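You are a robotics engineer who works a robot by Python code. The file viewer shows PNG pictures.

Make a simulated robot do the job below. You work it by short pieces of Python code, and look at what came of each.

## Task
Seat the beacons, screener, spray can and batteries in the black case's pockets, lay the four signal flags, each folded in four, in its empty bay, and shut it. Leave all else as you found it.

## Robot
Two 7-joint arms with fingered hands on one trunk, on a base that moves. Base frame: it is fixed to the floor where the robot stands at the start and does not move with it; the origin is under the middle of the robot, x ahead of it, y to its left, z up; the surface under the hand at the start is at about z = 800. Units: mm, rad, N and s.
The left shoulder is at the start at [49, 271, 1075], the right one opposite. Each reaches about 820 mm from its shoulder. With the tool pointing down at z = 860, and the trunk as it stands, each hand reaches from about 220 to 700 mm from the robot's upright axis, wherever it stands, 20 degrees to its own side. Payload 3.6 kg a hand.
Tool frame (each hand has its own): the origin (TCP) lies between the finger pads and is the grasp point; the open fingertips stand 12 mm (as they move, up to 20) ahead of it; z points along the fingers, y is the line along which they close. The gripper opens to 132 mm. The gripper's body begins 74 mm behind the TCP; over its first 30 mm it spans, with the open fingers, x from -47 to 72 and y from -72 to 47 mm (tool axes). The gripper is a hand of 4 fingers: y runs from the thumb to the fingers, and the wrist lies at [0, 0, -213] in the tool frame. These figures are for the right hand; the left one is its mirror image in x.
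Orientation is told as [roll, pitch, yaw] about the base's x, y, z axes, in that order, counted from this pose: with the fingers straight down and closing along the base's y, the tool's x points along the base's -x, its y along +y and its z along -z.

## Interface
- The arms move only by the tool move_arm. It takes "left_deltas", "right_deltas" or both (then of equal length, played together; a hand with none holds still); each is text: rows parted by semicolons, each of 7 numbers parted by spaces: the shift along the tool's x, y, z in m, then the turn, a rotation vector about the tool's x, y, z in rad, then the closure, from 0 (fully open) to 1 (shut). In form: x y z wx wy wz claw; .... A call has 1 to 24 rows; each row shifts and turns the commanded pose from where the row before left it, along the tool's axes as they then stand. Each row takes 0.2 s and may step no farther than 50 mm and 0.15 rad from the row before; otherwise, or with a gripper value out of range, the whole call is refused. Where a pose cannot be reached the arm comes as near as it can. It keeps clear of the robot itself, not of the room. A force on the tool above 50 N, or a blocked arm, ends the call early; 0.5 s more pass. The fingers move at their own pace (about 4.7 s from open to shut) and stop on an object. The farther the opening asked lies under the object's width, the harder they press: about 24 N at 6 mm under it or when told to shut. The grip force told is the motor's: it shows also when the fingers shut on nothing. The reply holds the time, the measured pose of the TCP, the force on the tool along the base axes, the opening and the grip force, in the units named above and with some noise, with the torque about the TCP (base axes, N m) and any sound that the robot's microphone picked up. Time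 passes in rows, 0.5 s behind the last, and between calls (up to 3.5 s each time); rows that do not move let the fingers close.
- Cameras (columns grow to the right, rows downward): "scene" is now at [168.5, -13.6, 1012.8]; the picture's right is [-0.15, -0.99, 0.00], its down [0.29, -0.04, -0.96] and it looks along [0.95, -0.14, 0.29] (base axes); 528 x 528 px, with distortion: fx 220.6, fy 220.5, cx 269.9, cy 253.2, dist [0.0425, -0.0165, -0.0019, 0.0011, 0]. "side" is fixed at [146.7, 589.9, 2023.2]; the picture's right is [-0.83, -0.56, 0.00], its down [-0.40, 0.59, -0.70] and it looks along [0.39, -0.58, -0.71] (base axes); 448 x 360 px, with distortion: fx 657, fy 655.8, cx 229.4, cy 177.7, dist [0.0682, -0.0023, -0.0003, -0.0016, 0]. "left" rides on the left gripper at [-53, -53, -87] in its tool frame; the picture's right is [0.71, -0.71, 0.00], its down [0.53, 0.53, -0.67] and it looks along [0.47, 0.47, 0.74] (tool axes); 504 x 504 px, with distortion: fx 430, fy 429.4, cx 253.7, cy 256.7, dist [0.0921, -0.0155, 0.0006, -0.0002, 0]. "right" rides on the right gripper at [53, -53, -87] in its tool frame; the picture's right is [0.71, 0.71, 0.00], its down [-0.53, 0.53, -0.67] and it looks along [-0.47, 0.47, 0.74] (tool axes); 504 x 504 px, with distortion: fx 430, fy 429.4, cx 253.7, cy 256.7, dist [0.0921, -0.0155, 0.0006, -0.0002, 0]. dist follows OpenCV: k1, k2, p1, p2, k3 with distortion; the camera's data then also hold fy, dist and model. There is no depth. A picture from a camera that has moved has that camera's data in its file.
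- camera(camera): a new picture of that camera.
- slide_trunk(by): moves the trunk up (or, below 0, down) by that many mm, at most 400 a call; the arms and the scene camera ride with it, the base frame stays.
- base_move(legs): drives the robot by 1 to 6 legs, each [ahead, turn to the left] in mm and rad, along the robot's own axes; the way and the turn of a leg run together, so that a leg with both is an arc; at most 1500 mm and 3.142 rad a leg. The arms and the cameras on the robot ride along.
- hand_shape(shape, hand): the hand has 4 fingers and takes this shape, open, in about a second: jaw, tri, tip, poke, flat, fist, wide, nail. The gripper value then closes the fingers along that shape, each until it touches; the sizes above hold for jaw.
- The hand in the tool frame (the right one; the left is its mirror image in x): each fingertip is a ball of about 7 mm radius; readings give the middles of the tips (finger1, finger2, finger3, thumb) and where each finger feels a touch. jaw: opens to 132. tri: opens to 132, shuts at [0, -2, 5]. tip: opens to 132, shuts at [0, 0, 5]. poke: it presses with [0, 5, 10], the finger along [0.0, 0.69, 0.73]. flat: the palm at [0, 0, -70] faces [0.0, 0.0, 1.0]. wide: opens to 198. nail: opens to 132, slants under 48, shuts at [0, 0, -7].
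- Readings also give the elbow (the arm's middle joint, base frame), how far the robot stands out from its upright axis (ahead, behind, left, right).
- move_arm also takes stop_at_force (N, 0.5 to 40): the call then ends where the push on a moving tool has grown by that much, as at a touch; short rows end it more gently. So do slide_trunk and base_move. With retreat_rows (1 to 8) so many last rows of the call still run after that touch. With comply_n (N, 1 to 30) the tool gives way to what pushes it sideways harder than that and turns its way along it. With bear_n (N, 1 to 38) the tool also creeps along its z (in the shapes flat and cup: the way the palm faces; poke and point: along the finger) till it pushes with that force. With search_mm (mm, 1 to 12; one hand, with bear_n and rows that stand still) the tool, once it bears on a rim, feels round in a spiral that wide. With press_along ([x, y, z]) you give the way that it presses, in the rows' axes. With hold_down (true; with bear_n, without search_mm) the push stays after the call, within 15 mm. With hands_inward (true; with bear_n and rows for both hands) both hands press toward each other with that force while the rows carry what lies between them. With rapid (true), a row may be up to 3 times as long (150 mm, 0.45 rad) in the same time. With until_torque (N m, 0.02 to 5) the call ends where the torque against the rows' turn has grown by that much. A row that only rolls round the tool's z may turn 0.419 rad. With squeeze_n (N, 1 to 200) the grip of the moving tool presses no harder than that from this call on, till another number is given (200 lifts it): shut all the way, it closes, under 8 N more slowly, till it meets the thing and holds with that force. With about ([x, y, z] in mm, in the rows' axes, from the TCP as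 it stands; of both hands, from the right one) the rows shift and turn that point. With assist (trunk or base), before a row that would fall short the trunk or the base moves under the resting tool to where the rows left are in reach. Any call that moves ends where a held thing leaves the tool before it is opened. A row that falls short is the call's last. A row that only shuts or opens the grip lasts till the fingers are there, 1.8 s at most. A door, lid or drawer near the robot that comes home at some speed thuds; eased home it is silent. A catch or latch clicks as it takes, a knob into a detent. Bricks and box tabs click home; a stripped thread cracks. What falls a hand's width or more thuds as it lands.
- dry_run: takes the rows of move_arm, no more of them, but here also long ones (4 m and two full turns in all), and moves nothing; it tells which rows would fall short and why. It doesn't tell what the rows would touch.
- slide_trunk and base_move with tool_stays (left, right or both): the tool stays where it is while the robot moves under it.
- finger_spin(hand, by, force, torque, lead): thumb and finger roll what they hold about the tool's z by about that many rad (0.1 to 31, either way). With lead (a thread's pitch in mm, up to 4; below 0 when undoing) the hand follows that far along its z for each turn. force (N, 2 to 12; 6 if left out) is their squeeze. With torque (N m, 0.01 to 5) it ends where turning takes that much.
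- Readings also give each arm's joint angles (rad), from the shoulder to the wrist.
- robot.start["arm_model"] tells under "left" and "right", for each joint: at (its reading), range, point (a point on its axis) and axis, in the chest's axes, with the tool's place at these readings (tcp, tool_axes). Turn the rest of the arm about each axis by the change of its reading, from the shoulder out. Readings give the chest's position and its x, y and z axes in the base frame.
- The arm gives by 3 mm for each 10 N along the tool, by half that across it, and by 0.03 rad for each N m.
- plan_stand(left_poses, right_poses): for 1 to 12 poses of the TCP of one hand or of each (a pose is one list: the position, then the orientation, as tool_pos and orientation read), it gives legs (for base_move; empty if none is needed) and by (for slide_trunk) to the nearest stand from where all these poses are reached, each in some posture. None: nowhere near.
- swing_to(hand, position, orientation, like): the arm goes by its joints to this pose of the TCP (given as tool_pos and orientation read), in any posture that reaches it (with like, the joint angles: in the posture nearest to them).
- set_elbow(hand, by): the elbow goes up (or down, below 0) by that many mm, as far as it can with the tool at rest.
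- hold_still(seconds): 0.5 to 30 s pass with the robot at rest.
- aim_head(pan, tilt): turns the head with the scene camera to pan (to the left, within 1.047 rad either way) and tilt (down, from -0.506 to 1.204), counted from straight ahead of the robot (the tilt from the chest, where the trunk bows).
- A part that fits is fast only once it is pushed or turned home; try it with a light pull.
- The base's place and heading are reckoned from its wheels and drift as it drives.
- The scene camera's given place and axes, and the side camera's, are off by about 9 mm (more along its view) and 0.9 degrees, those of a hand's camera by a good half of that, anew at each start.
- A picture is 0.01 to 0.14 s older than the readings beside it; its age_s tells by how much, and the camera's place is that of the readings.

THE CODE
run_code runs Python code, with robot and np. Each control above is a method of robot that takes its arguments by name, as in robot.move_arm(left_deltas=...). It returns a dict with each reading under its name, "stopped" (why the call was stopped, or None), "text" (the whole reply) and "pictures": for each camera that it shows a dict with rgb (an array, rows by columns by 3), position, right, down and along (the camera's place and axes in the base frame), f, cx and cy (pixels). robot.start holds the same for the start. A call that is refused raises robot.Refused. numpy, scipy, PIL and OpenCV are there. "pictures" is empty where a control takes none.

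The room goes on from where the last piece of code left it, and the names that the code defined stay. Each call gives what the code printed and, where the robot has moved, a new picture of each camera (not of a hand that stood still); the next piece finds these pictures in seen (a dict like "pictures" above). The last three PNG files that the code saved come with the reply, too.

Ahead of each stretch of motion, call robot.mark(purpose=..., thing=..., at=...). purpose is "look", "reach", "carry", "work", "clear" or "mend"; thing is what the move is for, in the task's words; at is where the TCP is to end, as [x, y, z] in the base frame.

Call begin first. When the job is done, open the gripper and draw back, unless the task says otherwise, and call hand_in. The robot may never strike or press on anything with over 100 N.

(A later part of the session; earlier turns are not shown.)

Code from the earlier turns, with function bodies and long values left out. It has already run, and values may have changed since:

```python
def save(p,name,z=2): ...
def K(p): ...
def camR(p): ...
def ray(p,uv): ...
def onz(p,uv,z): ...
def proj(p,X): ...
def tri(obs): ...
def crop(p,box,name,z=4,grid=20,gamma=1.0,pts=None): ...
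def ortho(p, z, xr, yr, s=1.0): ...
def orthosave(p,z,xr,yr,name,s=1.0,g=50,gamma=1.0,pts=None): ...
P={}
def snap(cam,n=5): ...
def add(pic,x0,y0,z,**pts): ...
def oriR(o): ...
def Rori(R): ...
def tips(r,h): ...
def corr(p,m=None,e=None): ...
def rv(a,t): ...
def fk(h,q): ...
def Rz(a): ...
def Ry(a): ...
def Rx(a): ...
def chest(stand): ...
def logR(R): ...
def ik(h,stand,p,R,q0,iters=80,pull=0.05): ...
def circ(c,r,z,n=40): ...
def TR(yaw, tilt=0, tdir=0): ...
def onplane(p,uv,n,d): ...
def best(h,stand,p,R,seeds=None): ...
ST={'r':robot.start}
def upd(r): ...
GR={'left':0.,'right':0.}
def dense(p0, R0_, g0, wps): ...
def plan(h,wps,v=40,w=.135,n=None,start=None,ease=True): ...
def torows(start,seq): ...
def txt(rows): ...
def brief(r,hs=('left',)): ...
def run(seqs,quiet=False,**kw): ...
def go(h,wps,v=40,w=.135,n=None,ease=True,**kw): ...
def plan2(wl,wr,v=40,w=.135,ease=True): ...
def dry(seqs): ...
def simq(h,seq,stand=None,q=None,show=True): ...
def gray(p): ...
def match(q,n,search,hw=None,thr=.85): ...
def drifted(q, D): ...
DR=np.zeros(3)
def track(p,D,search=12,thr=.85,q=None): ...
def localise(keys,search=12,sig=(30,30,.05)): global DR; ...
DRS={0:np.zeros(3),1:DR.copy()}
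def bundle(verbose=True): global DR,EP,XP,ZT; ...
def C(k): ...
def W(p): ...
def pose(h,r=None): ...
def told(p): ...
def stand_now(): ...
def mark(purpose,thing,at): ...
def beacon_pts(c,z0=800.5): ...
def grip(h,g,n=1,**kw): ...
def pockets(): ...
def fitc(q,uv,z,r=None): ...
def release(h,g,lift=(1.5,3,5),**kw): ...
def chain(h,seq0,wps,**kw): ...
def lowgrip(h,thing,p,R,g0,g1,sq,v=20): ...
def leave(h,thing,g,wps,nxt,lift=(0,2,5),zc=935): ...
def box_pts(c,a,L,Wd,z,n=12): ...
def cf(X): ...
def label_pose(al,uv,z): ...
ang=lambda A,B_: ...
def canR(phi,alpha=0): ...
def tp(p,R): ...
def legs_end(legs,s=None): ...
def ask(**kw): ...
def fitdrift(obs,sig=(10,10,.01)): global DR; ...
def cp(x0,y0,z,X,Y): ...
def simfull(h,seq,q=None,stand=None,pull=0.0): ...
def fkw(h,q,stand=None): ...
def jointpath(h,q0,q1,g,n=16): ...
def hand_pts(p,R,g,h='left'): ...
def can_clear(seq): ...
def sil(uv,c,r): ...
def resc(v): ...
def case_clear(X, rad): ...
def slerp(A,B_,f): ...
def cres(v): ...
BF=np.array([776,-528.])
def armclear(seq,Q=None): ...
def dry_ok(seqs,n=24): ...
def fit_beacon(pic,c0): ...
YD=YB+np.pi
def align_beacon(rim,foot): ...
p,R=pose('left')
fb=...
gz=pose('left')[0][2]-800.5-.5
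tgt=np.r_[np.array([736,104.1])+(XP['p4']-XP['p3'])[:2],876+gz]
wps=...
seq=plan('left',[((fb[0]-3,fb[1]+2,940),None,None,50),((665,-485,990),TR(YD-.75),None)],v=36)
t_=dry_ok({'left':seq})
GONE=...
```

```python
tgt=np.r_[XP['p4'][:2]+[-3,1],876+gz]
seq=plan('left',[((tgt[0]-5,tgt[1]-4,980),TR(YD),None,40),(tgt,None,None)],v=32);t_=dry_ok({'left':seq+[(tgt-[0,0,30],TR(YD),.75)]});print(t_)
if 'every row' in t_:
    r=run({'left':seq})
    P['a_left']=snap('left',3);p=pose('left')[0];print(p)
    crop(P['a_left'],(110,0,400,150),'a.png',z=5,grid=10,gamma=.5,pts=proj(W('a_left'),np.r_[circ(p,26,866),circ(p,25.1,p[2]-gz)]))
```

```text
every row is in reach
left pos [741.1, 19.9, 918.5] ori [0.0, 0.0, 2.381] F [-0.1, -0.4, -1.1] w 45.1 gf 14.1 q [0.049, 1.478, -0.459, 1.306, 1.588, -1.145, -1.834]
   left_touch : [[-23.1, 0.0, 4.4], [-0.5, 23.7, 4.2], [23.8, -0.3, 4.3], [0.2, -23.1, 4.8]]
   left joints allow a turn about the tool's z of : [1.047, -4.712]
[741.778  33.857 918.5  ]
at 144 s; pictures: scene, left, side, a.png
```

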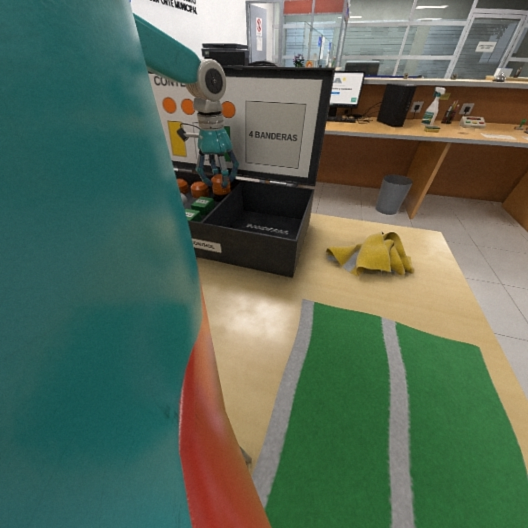

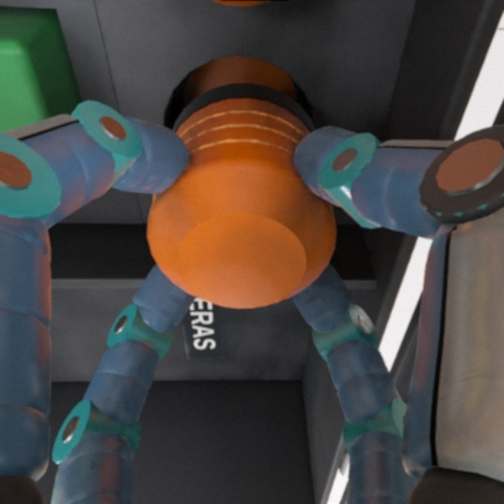

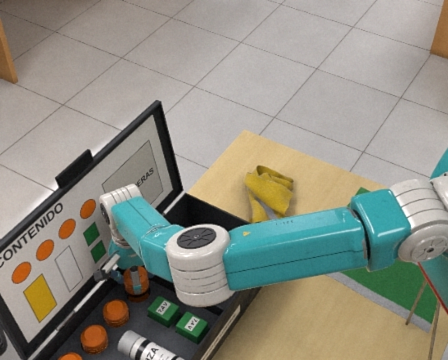

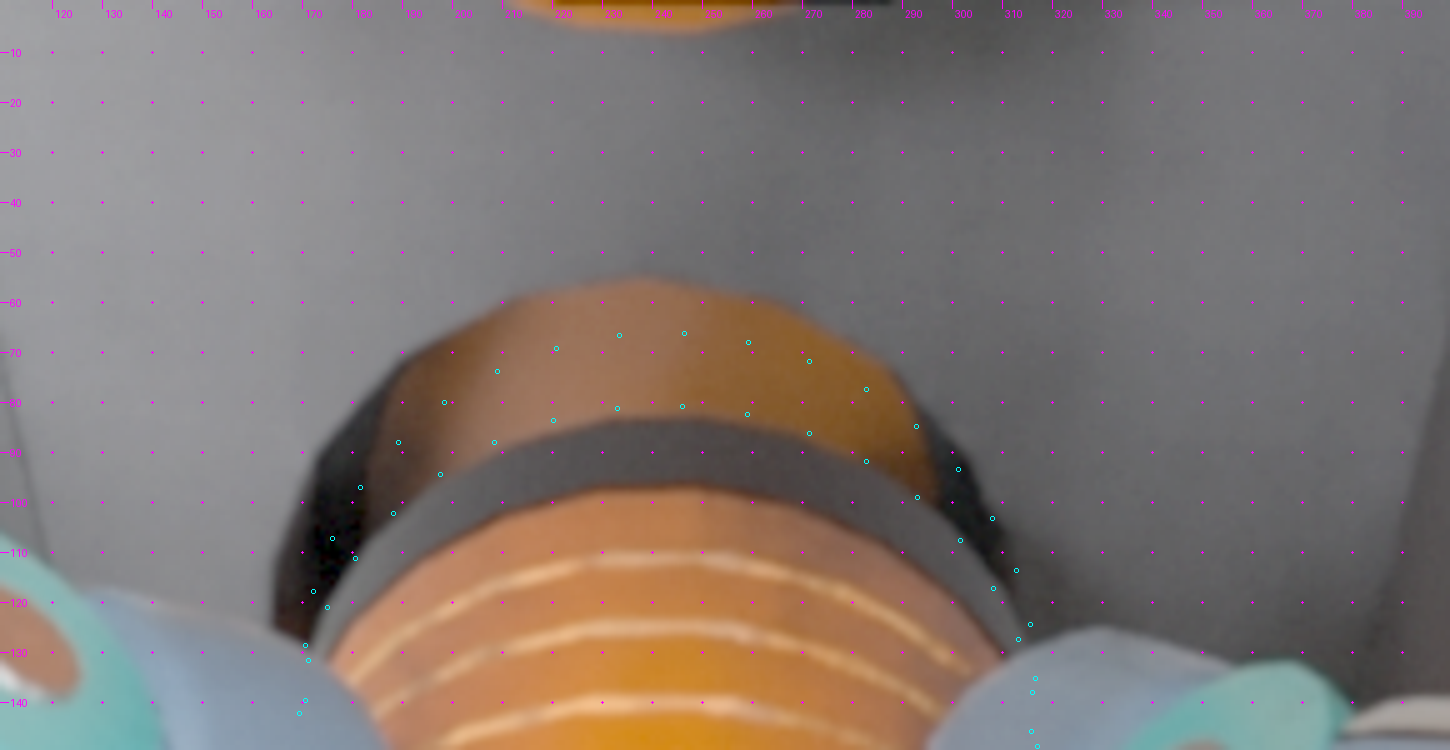

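```python
dxy=align_beacon([(238,54.5),(264,59),(287,72),(303,90.5),(311.5,113),(212,59),(190,71),(173,90),(164,114)],[(220,85.5),(242,82.7),(262,84.5),(280,91.5),(297,103),(310,120),(200,92.5),(185,105),(173,124)]);print(dxy)
if np.abs(dxy).max()<5:
    p,R=pose('left');t=p+np.r_[dxy,0]
    r=go('left',[(t+[0,0,-4],None,None,0),((t[0],t[1],882),None,None)],v=5,stop_at_force=3)
    print(pose('left')[0],pose('left')[0][2]-gz,r['left_wrist_torque'])
for k in['right','scene','side']:P['y2_'+k]=snap(k,6);P['y2_'+k]['st']=3
crop(P['y2_right'],(270,155,390,255),'a.png',z=10,grid=10)
crop(P['y2_scene'],(315,215,425,290),'b.png',z=11,grid=10)
crop(P['y2_side'],(230,150,310,235),'c.png',z=12,grid=10)
```

```text
[740.   37.3 866.7] [741.7  34.6 878.5]
[-1.691  2.718]
STOPPED: stopped in row 9 (left hand): the force on the tool changed by as much as was asked; the commanded pose now lies on the row's line, as far along as the tool got
left pos [738.9, 22.6, 887.4] ori [0.0, 0.0, 2.381] F [-0.2, -0.4, -1.0] w 45.5 gf 13.8 q [0.063, 1.407, -0.485, 1.244, 1.545, -1.115, -1.859]
   left_touch : [[-23.8, -0.6, 3.9], [0.6, 24.3, 4.2], [23.9, 0.2, 4.1], [0.0, -23.4, 4.7]]
   left joints allow a turn about the tool's z of : [1.047, -4.887]
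   stopped in row 9 (left hand) : the force on the tool changed by as much as was asked; the commanded pose now lies on the row's line, as far along as the tool got
  off target left [-0.6 -0.1  5.4]
[739.519  36.508 887.4  ] 844.5 [0.04, -0.03, 0.0]
at 147 s; pictures: scene, left, side, a.png, b.png, c.png
```

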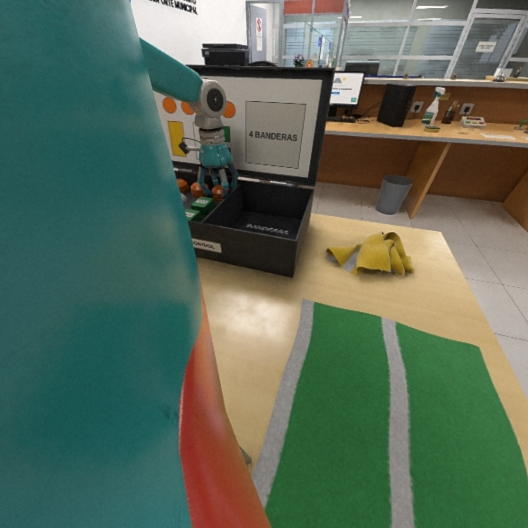

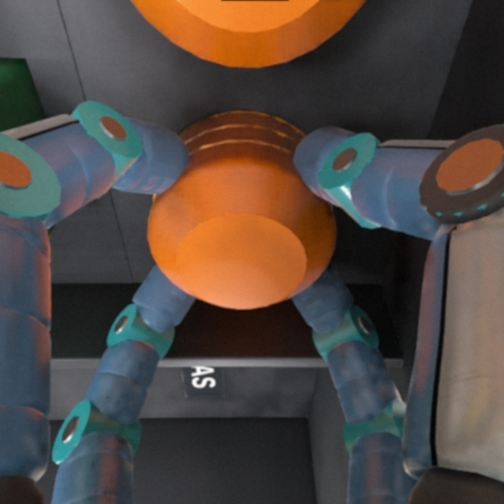

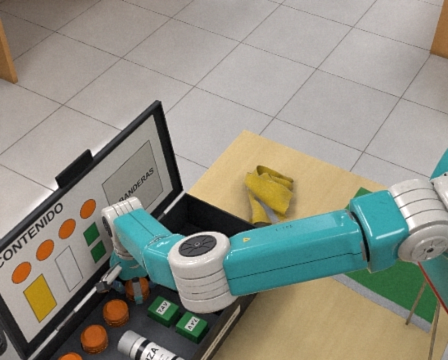

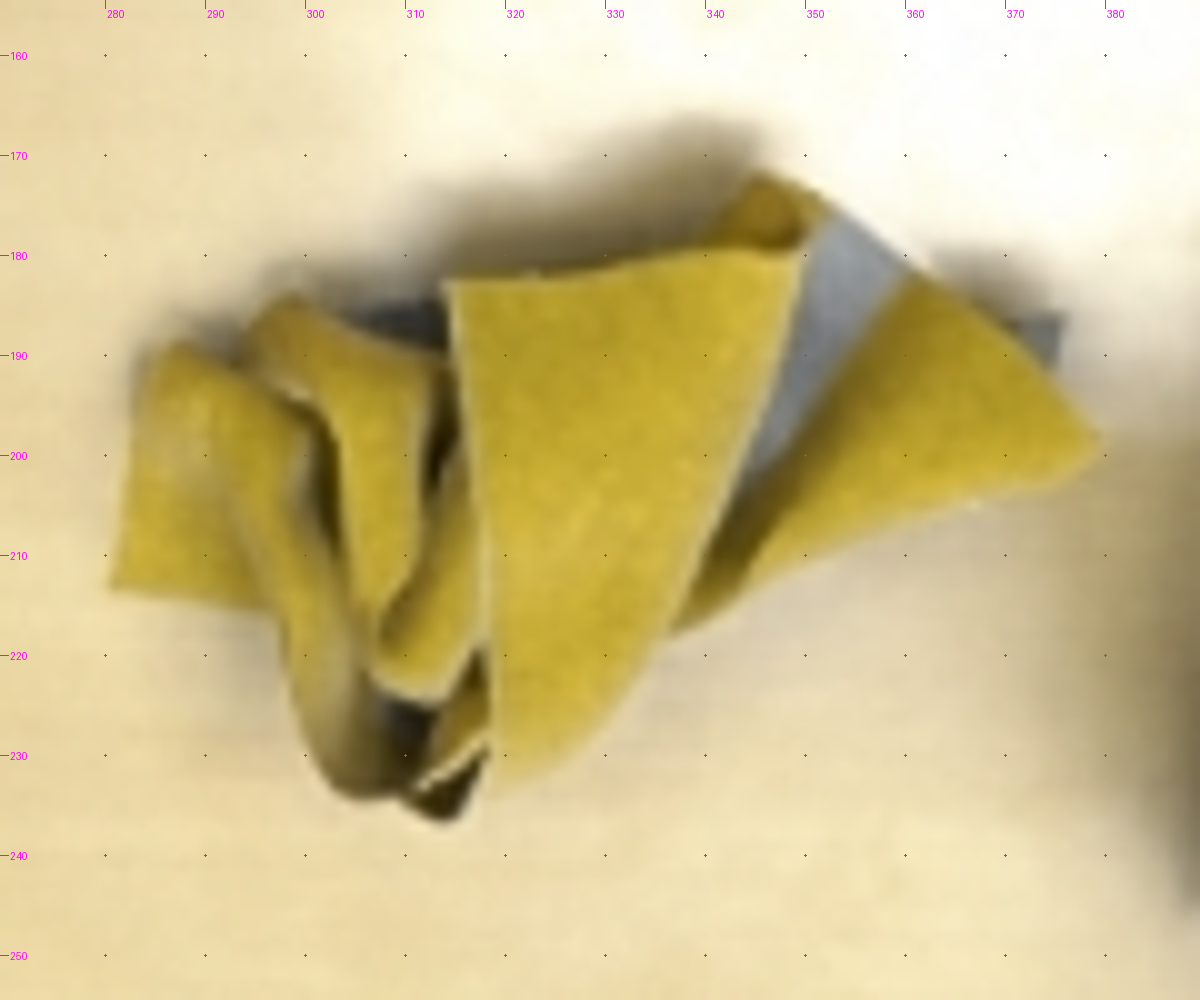

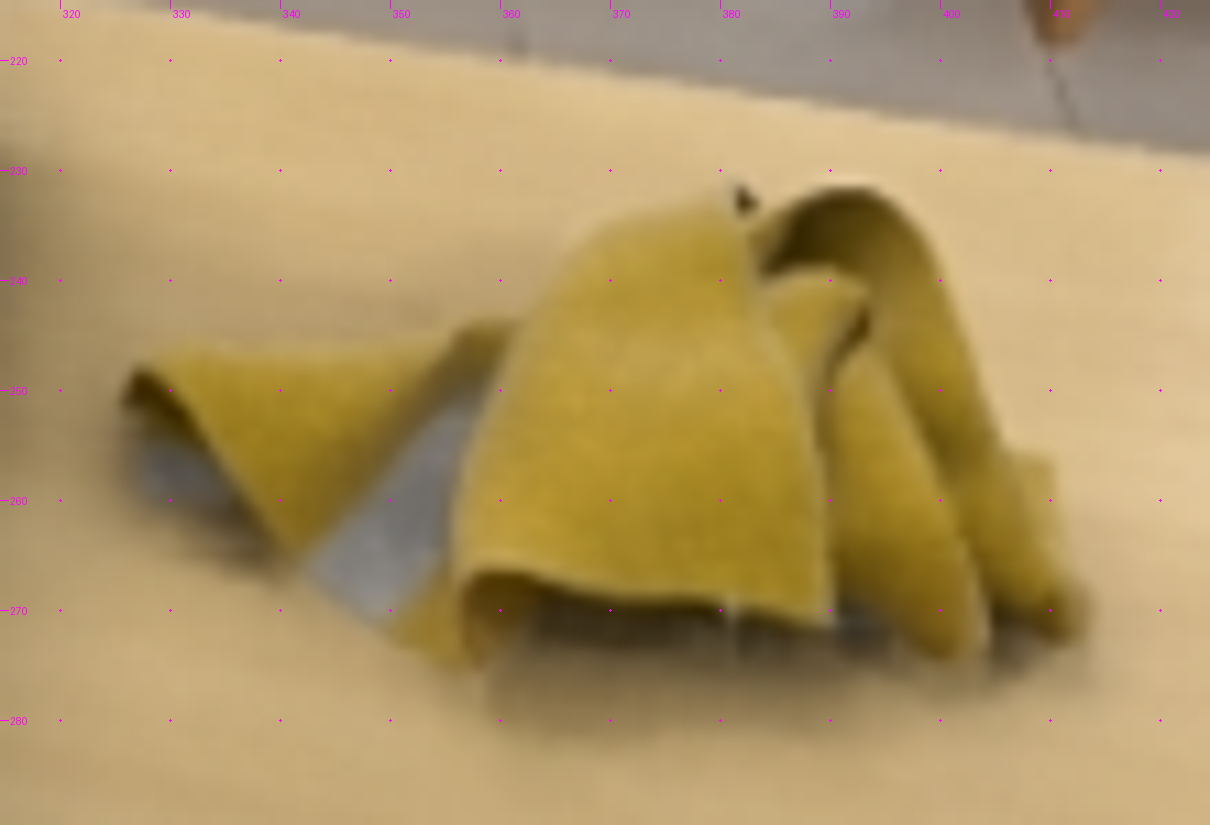

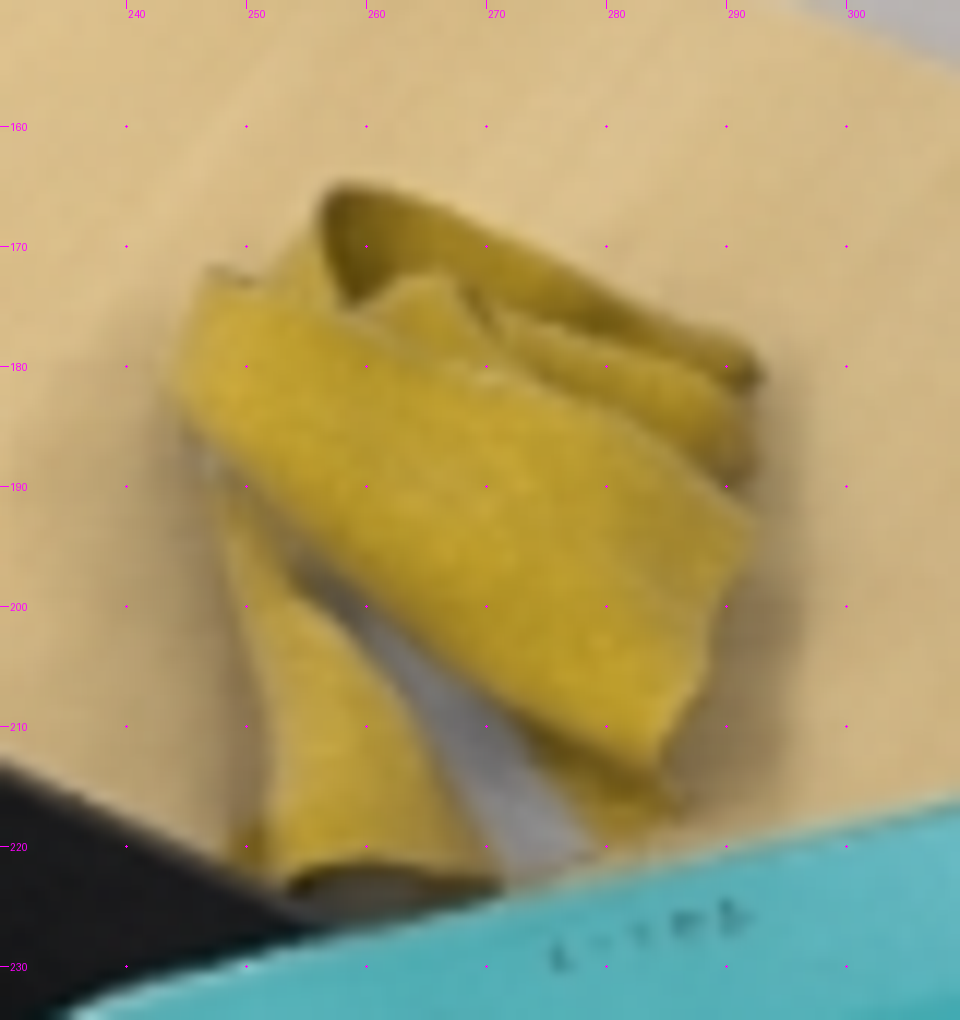

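```python
yr_,ys_,yd_=W('y2_right'),W('y2_scene'),W('y2_side')
print('A',tri([(yr_,(313.8,182.5)),(ys_,(390.2,271.5)),(yd_,(292.5,193)),(C('t2_left'),(103,171))]))
print('B',onz(yr_,(376.3,185.8),802),'C',onz(yr_,(280.3,213.3),802),onz(ys_,(410.5,256),802))
print('flap fold',tri([(yr_,(350,179.5)),(ys_,(356,267)),(yd_,(284.5,214)),(C('t2_left'),(148,241))]))
print('cone',tri([(yr_,(380,198.5)),(ys_,(326,249)),(C('t2_left'),(128,302))]))
sx,sy,sth,sz=stand_now()
def reach_rel(h,x,y,z,R):
    pw=np.array([sx,sy,0])+Rz(sth)@np.array([x,y,0])+[0,0,z]
    r=robot.plan_stand(**{h+'_poses':[tp(pw,Rz(sth)@R)]})
    return r.get('legs')==[] and r.get('by')==0
for dz in(0,-70):
    print('trunk',sz+dz)
    for x in(280,240,200,160):
        print(x,''.join('o' if reach_rel('left',x,y,807-dz,TR(-.78)) else '.' for y in(200,150,100,50,0,-50)))
```

```text
A (array([ 636.221, -436.19 ,  818.429]), [np.float64(0.7401045250305748), np.float64(0.46347652148985563), np.float64(1.0065410513505237), np.float64(0.9102502318897044)])
B [ 645.77  -299.913  802.   ] C [ 730.367 -492.904  802.   ] [ 731.709 -493.317  802.   ]
flap fold (array([ 620.287, -364.193,  821.699]), [np.float64(1.986035003105607), np.float64(0.8611224410383825), np.float64(3.3767450948716977), np.float64(0.946502268847593)])
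cone (array([ 663.466, -291.351,  822.785]), [np.float64(0.4679195967228795), np.float64(0.9544835366392516), np.float64(1.33897606907243)])
trunk 1290.5
280 ooooo.
240 oooooo
200 oooooo
160 oooooo
trunk 1220.5
280 oooooo
240 oooooo
200 oooooo
160 oooooo
at 147 s; pictures: scene, side
```

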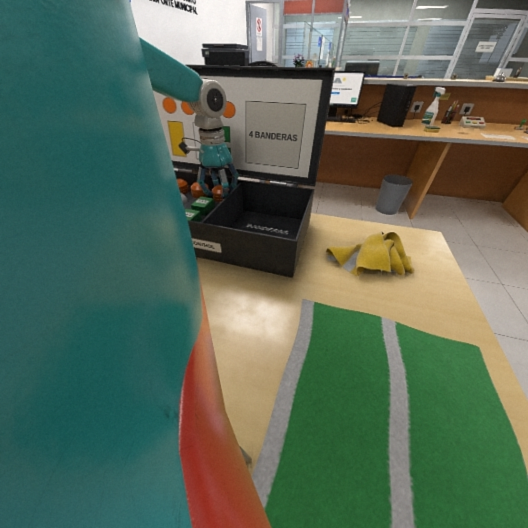

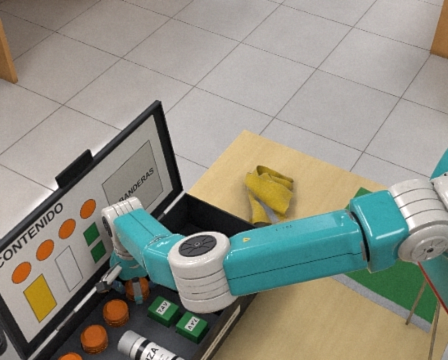

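```python
GN={'NL':np.array([208.5,-264.]),'FL':np.array([511,-270.]),'FR':np.array([511,-570.]),'NR':np.array([208.3,-568.])}
qL=np.array(ST['r']['left_joint angles']);qR=np.array(ST['r']['right_joint angles']);print(qL,qR,pose('right')[0])
for stn in [(62,-297,-.45,1220),(58,-300,-.3,1250),(55,-302,-.2,1290)]:
    c,Rc=chest(stn);sl=c+Rc@[19,283,1];sr=c+Rc@[19,-283,1]
    print(stn,'L',[int(np.linalg.norm(np.array(v)+[0,0,213]-sl)) for v in [(230,-285,812),(490,-290,820),(436,-548,812),(690,-120,830),(636,-436,815),(731,-493,812)]],'R',[int(np.linalg.norm(np.array(v)+[0,0,213]-sr)) for v in [(230,-548,812),(490,-550,820)]])
    for v in [(230,-285,812),(490,-290,820)]:
        for s in ([1,.8,-1.6,2,1,-1,0],):
            q,e,a,pts=ik('left',stn,v,TR(np.pi/2),s,80,.03);print('  L',q.round(2),round(e,1),pts[3].round(0))
    for v in [(230,-548,812),(490,-550,820)]:
        q,e,a,pts=ik('right',stn,v,TR(np.pi/2),[1.2,.7,-1.7,1.6,-1.7,1,1],80,.03);print('  R',q.round(2),round(e,1),pts[3].round(0))
```

```text
[ 0.063  1.407 -0.485  1.244  1.545 -1.115 -1.859] [ 2.485  0.85  -1.534  1.316 -0.67   1.939  2.688] [ 251.418 -590.206 1490.   ]
(62, -297, -0.45, 1220) L [303, 412, 578, 517, 604, 710] R [331, 560]
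  L [ 1.15  0.34 -1.88  2.29  0.82 -1.41 -0.37] 0.0 [ 485. -164. 1090.]
  L [ 1.16  0.84 -1.59  1.88  1.2  -1.16 -1.33] 0.0 [ 526.  -31. 1157.]
  R [ 1.13  0.73 -1.74  2.2  -2.2   1.25  1.38] 0.0 [ 157. -807. 1132.]
  R [ 1.34  0.27 -1.6   1.07 -1.64  1.17  0.64] 0.0 [ 261. -684. 1148.]
(58, -300, -0.3, 1250) L [341, 466, 621, 570, 656, 761] R [325, 539]
  L [ 1.06  0.31 -1.85  2.14  0.8  -1.39 -0.64] 0.0 [ 441. -100. 1096.]
  L [ 1.16  0.62 -1.6   1.63  1.23 -1.15 -1.51] 0.0 [ 478.  -31. 1161.]
  R [ 0.96  0.82 -1.73  2.22 -2.34  1.26  1.47] 0.0 [ 182. -812. 1133.]
  R [ 1.24  0.43 -1.61  1.21 -1.72  1.11  0.77] 0.0 [ 286. -707. 1165.]
(55, -302, -0.2, 1290) L [381, 512, 657, 616, 698, 802] R [340, 537]
  L [ 0.93  0.28 -1.82  1.97  0.75 -1.37 -0.88] 0.0 [ 392.  -58. 1104.]
  L [ 1.11  0.43 -1.6   1.36  1.23 -1.11 -1.69] 0.0 [ 434.  -41. 1170.]
  R [ 0.8   0.84 -1.71  2.15 -2.46  1.22  1.5 ] 0.0 [ 192. -809. 1145.]
  R [ 1.13  0.5  -1.62  1.21 -1.78  1.04  0.81] 0.0 [ 300. -709. 1183.]
at 147 s; pictures: none, as the robot has not moved
```

```python
p,R=pose('left')
mark('clear','beacon',(450,-170,965))
seq=chain('left',release('left',0.56,(0,2,5)),[((p[0],p[1],935),None,0.56,15),((p[0]-50,p[1]-25,965),None,0.5,30),((450,-170,965),TR(np.pi/2-.2),0.05)])
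t_=dry_ok({'left':seq});print(t_)
if 'every row' in t_:
    r=run({'left':seq})
    mark('reach','green flag',(230,-285,850))
    r=upd(robot.base_move(legs=[[0,0.27]]));print(r['stopped'],np.round(stand_now(),3))
    r=upd(robot.slide_trunk(by=-40));print(r['stopped'],np.round(stand_now(),3),pose('left')[0],pose('right')[0])
    r=upd(robot.aim_head(pan=0.15,tilt=0.85))
    CUR=4;DRS[4]=DR.copy();GONE|={'p4'}
    for k in ['scene','left','side','right']: P['t4_'+k]=snap(k,4);P['t4_'+k]['st']=4
    tr=localise(['t4_scene'],12);print(W('t4_scene')['position'])
    orthosave(W('t4_scene'),802,(150,780),(-650,-150),'a.png',2,50)
    crop(P['t4_side'],(20,230,260,360),'b.png',z=5,gamma=.7)
```

```text
left hand would fall short: row 14, 15 (row 14: joint 4 at its end (1 is at the shoulder); short by 7.0 mm and 0.017 rad; another posture of the arm reaches the last pose; with assist the robot looks for a place from which the rows are in reach)
at 147 s; pictures: scene, side
```

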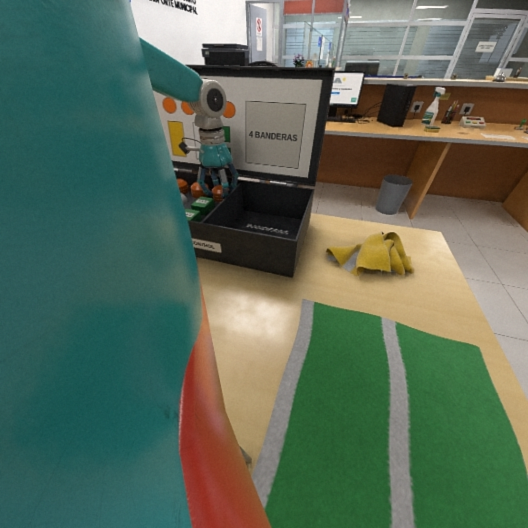

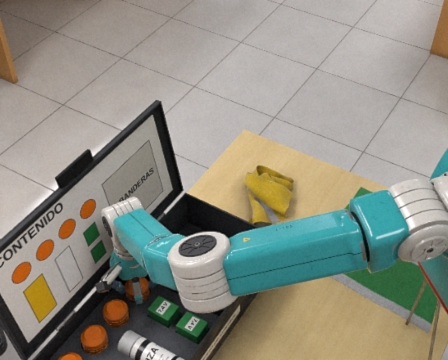

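```python
p,R=pose('left')
seq=chain('left',release('left',0.56,(0,2,5)),[((p[0],p[1],935),None,0.56,15),((p[0]-40,p[1]-45,960),None,0.5,30),((560,-230,960),TR(1.8),0.3,80),((420,-350,945),TR(np.pi/2-.2),0.05)])
t_=dry_ok({'left':seq});print(t_,armclear(seq[5:]))
if 'every row' in t_:
    mark('clear','beacon',seq[-1][0])
    r=run({'left':seq})
    mark('reach','green flag',(230,-285,850))
    r=upd(robot.base_move(legs=[[0,0.27]]));print(r['stopped'],np.round(stand_now(),3))
    r=upd(robot.slide_trunk(by=-40));print(r['stopped'],np.round(stand_now(),3),pose('left')[0],pose('right')[0])
    r=upd(robot.aim_head(pan=0.15,tilt=0.85))
    CUR=4;DRS[4]=DR.copy();GONE|={'p4'}
    for k in ['scene','left','side','right']: P['t4_'+k]=snap(k,4);P['t4_'+k]['st']=4
    tr=localise(['t4_scene'],12);print(W('t4_scene')['position'])
    orthosave(W('t4_scene'),802,(150,780),(-650,-150),'a.png',2,50)
    crop(P['t4_side'],(20,230,260,360),'b.png',z=5,gamma=.7)
```

```text
every row is in reach [35. 56. 93. 66.]
left pos [411.9, -356.2, 944.7] ori [-0.004, -0.004, 1.351] F [-0.1, -0.1, -0.1] w 123.9 gf 0.1 q [0.677, 0.754, -0.993, 2.206, 0.991, -1.759, -1.262]
   left joints allow a turn about the tool's z of : [1.92, -4.363]
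stopped in leg 1: the robot was blocked (the scanner: something stands in the base's way); the commanded pose is now the measured one [  64.603 -296.753   -0.512 1290.2  ]
None [  64.603 -296.753   -0.512 1250.   ] [ 422.377 -291.664  904.7  ] [ 302.362 -559.875 1450.8  ]
t4_scene 3 med err [0.38 0.01] mean [-0.16  0.01]
drift [-0.5 -6.3] 0.0251
[ 218.275 -360.417 1110.146]
at 158 s; pictures: scene, right, left, side, a.png, b.png
```

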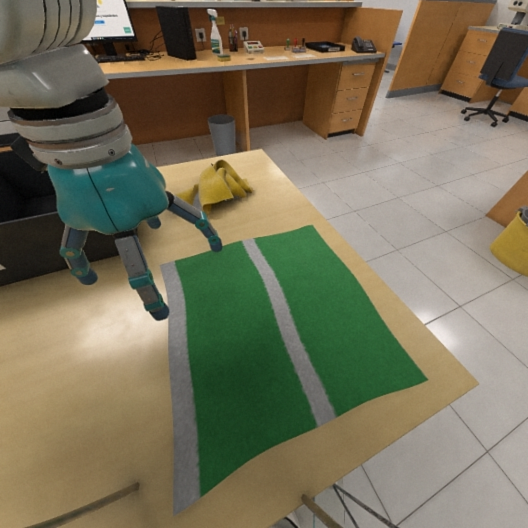

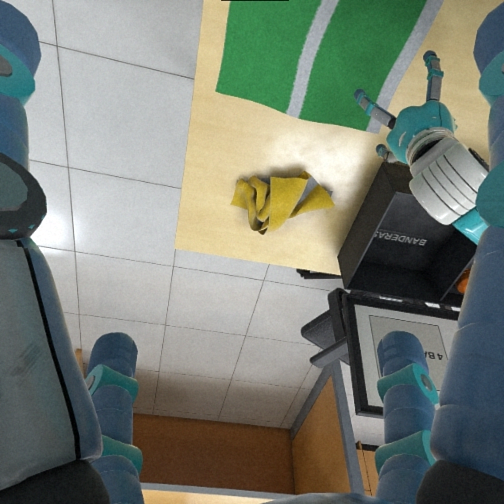

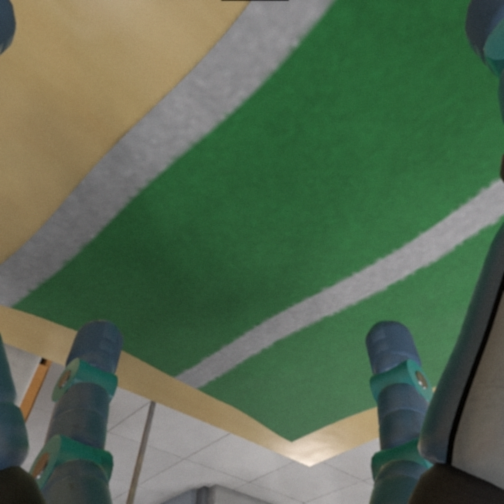

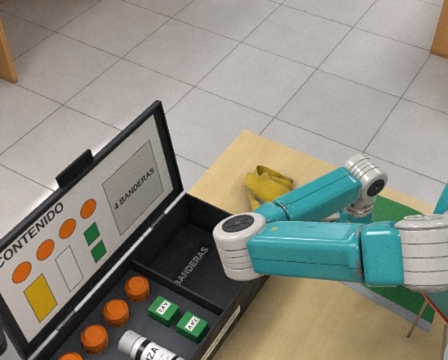

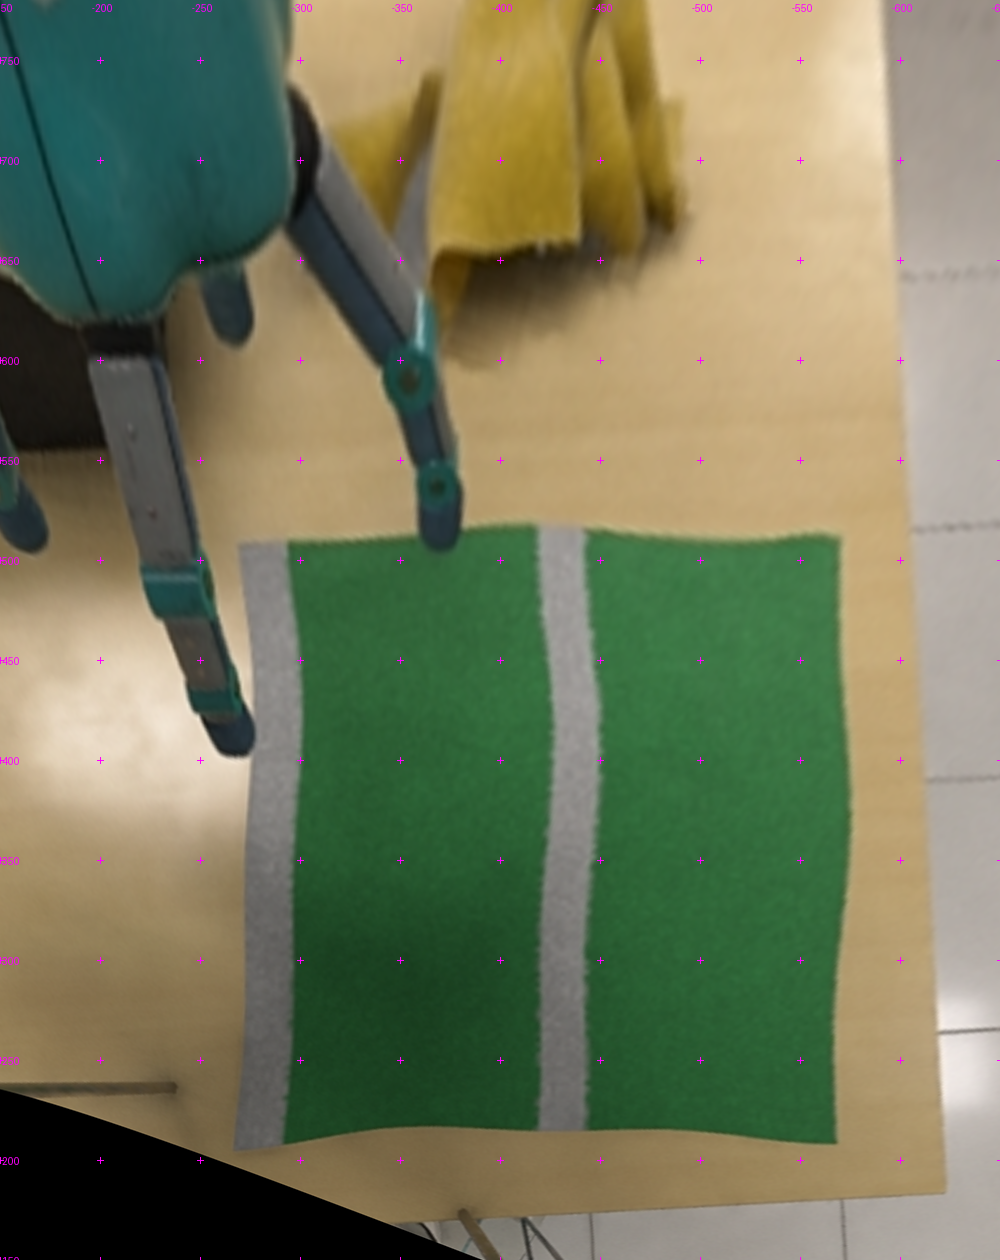

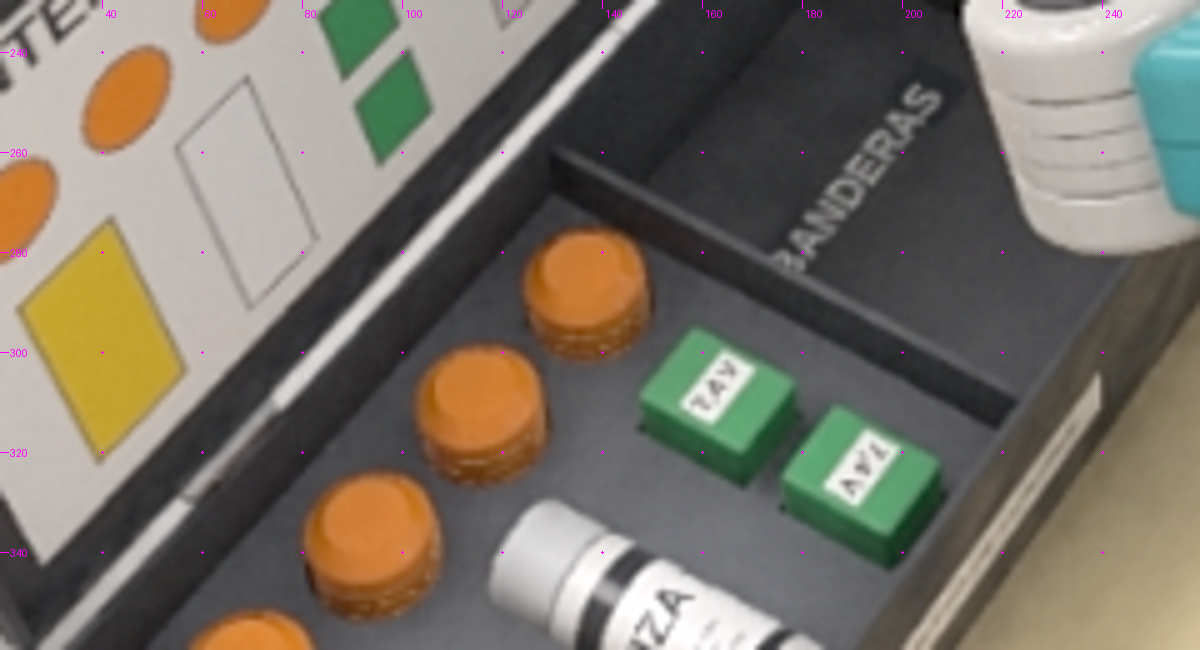

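```python
YF=np.pi/2
for h in('left','right'):
    r=upd(robot.hand_shape(shape='tip',hand=h));GR[h]=0
pl,Rl=pose('left');pr,Rr=pose('right')
tl=np.array([228,-286,828.]);tr_=np.array([230,-551,828.])
wl=[((300,-270,880),TR(YF),0.5,40),(tl+[0,0,20],None,0.66,15),(tl,None,0.68)]
wr=[((290,-570,1150),TR(.6),0.2,80),(tr_+[0,0,90],TR(YF),0.6,40),(tr_,None,0.68)]
sq=plan2(wl,wr,v=44);print(len(sq['left']));t_=dry_ok(sq);print(t_)
for h in sq:
    Q,E,PT=simfull(h,sq[h],pull=.01);print(h,E.max().round(1),Q[-1].round(2),PT[-1,3].round(0))
```

```text
19
left hand would fall short: row 16, 17 (row 16: the arm would meet the robot's body; short by 10.0 mm and 0.0 rad; another posture of the arm reaches the last pose; with assist the robot looks for a place from which the rows are in reach)
left 0.0 [ 0.98  0.39 -1.84  2.29  0.73 -1.51 -0.41] [ 482. -154. 1082.]
right 0.0 [ 1.31  0.61 -1.94  2.11 -2.15  1.06  1.44] [ 174. -789. 1197.]
at 160 s; pictures: scene, left, side
```

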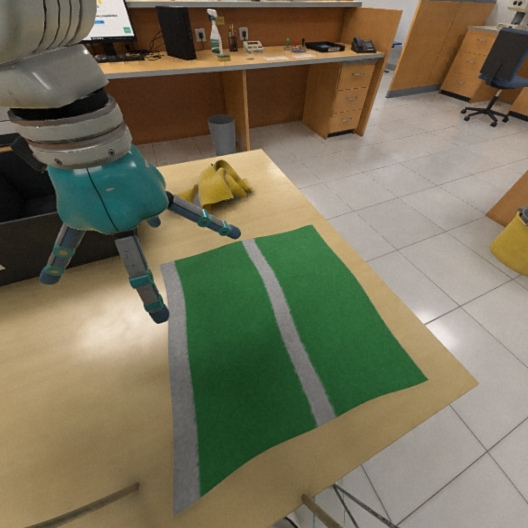

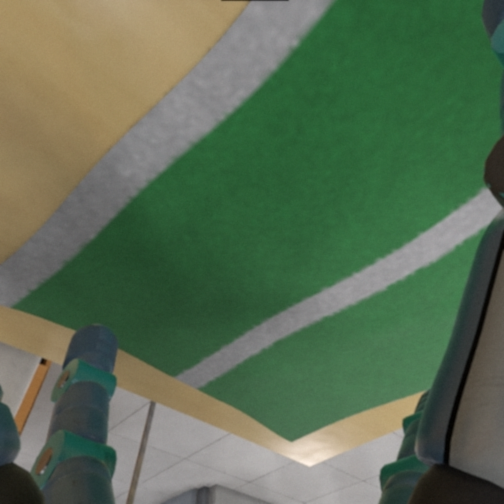

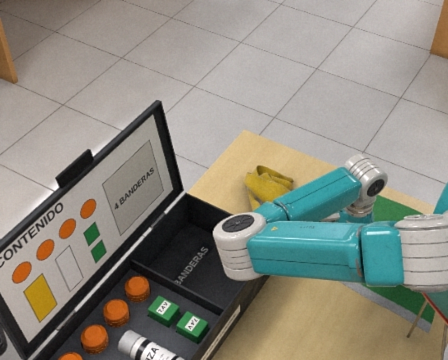

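```python
def arc(p0,p1,H,n=8,R=None,g=None):
    out=[]
    for t in np.linspace(0,1,n+1)[1:]:
        s=.5*(1-np.cos(np.pi*t))*.45+.55*t
        q=np.array(p0)*(1-s)+np.array(p1)*s;q[2]+=H*np.sin(np.pi*t)**.9 if t<1 else 0
        out.append((q,R,g,25))
    return out
wl=[((320,-275,850),TR(YF),0.5,40),(tl+[30,0,4],None,0.66,15),(tl,None,0.68)]
sq=plan2(wl,wr,v=44);print(len(sq['left']),dry_ok(sq))
fl=arc(tl-[0,0,15],(487,-287,822),95);fr=arc(tr_-[0,0,15],(490,-552,822),95)
sq2=plan2(wl+[(tl-[0,0,15],None,None,0)]+fl,wr+[(tr_-[0,0,15],None,None,0)]+fr,v=44)
A=[sq['left'][i] for i in(3,7,11,14,18)]+[(tl-[0,0,15],TR(YF),1)]+[(w[0],TR(YF),1) for w in fl]
B_=[sq['right'][i] for i in(3,7,11,14,18)]+[(tr_-[0,0,15],TR(YF),1)]+[(w[0],TR(YF),1) for w in fr]
print(dry_ok({'left':A,'right':B_}));print(np.array([w[0] for w in fl]).round(0))
```

```text
19 every row is in reach
every row is in reach
[[ 250. -286.  854.]
 [ 281. -286.  884.]
 [ 317. -286.  905.]
 [ 358. -286.  912.]
 [ 398. -287.  907.]
 [ 434. -287.  890.]
 [ 465. -287.  861.]
 [ 487. -287.  822.]]
at 160 s; pictures: scene, side
```

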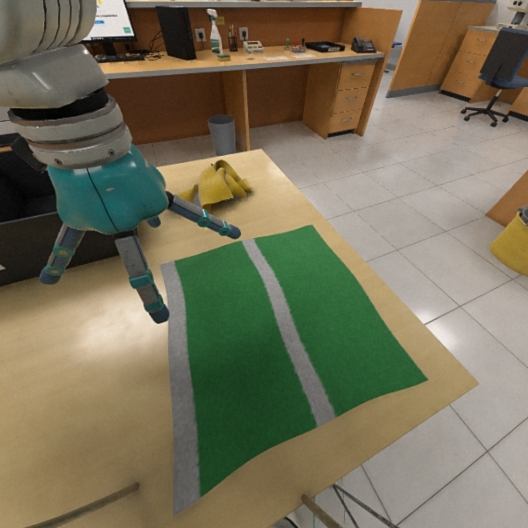

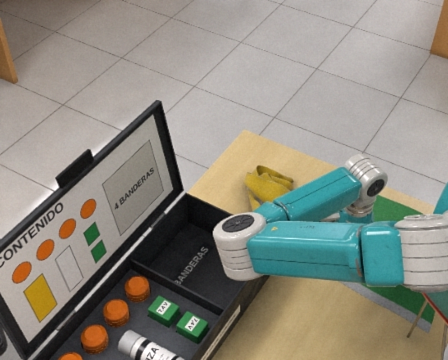

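```python
mark('reach','green flag',tl)
r=run(sq);print(r['left_fingertips'],r['right_fingertips'],stand_now())
for k in('left','right','scene'):P['a_'+k]=snap(k,3)
def tipsw(h): p,R=pose(h);return p+np.array(ST['r'][h+'_fingertips'])@R.T
def foot(h): t=tipsw(h);t[:,2]=802;return t
crop(P['a_left'],(0,0,504,504),'a.png',z=2,pts=proj(W('a_left'),np.r_[foot('left'),[[205,-268,802]]]))
crop(P['a_right'],(0,0,504,504),'b.png',z=2,pts=proj(W('a_right'),np.r_[foot('right'),[[208,-569,802]]]))
```

```text
left pos [221.5, -286.0, 827.8] ori [-0.002, 0.002, 1.545] F [0.1, -0.3, -0.2] w 42.3 gf 0.0 q [0.597, 0.438, -1.557, 2.286, 0.576, -1.765, -0.754]
right pos [216.1, -550.1, 829.3] ori [0.002, 0.0, 1.543] F [-0.3, 0.0, -0.2] w 41.6 gf 0.2 q [1.353, 0.597, -1.983, 2.11, -2.136, 1.011, 1.464]
   left joints allow a turn about the tool's z of : [1.222, -1.396]
   right joints allow a turn about the tool's z of : [2.618, -5.411]
   stops so far : 1
[[-94.8, 0.1, -7.6], [-0.6, 26.7, 5.1], [96.1, 0.0, -8.7], [0.4, -28.1, 5.1]] [[91.8, -0.3, -5.2], [-0.2, 27.0, 5.2], [-91.5, 0.5, -5.5], [-0.6, -27.6, 4.9]] (np.float64(63.73886966738292), np.float64(-300.5125798361925), np.float64(-0.5109202686702015), 1250.4)
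at 165 s; pictures: scene, right, left, side, a.png, b.png
```

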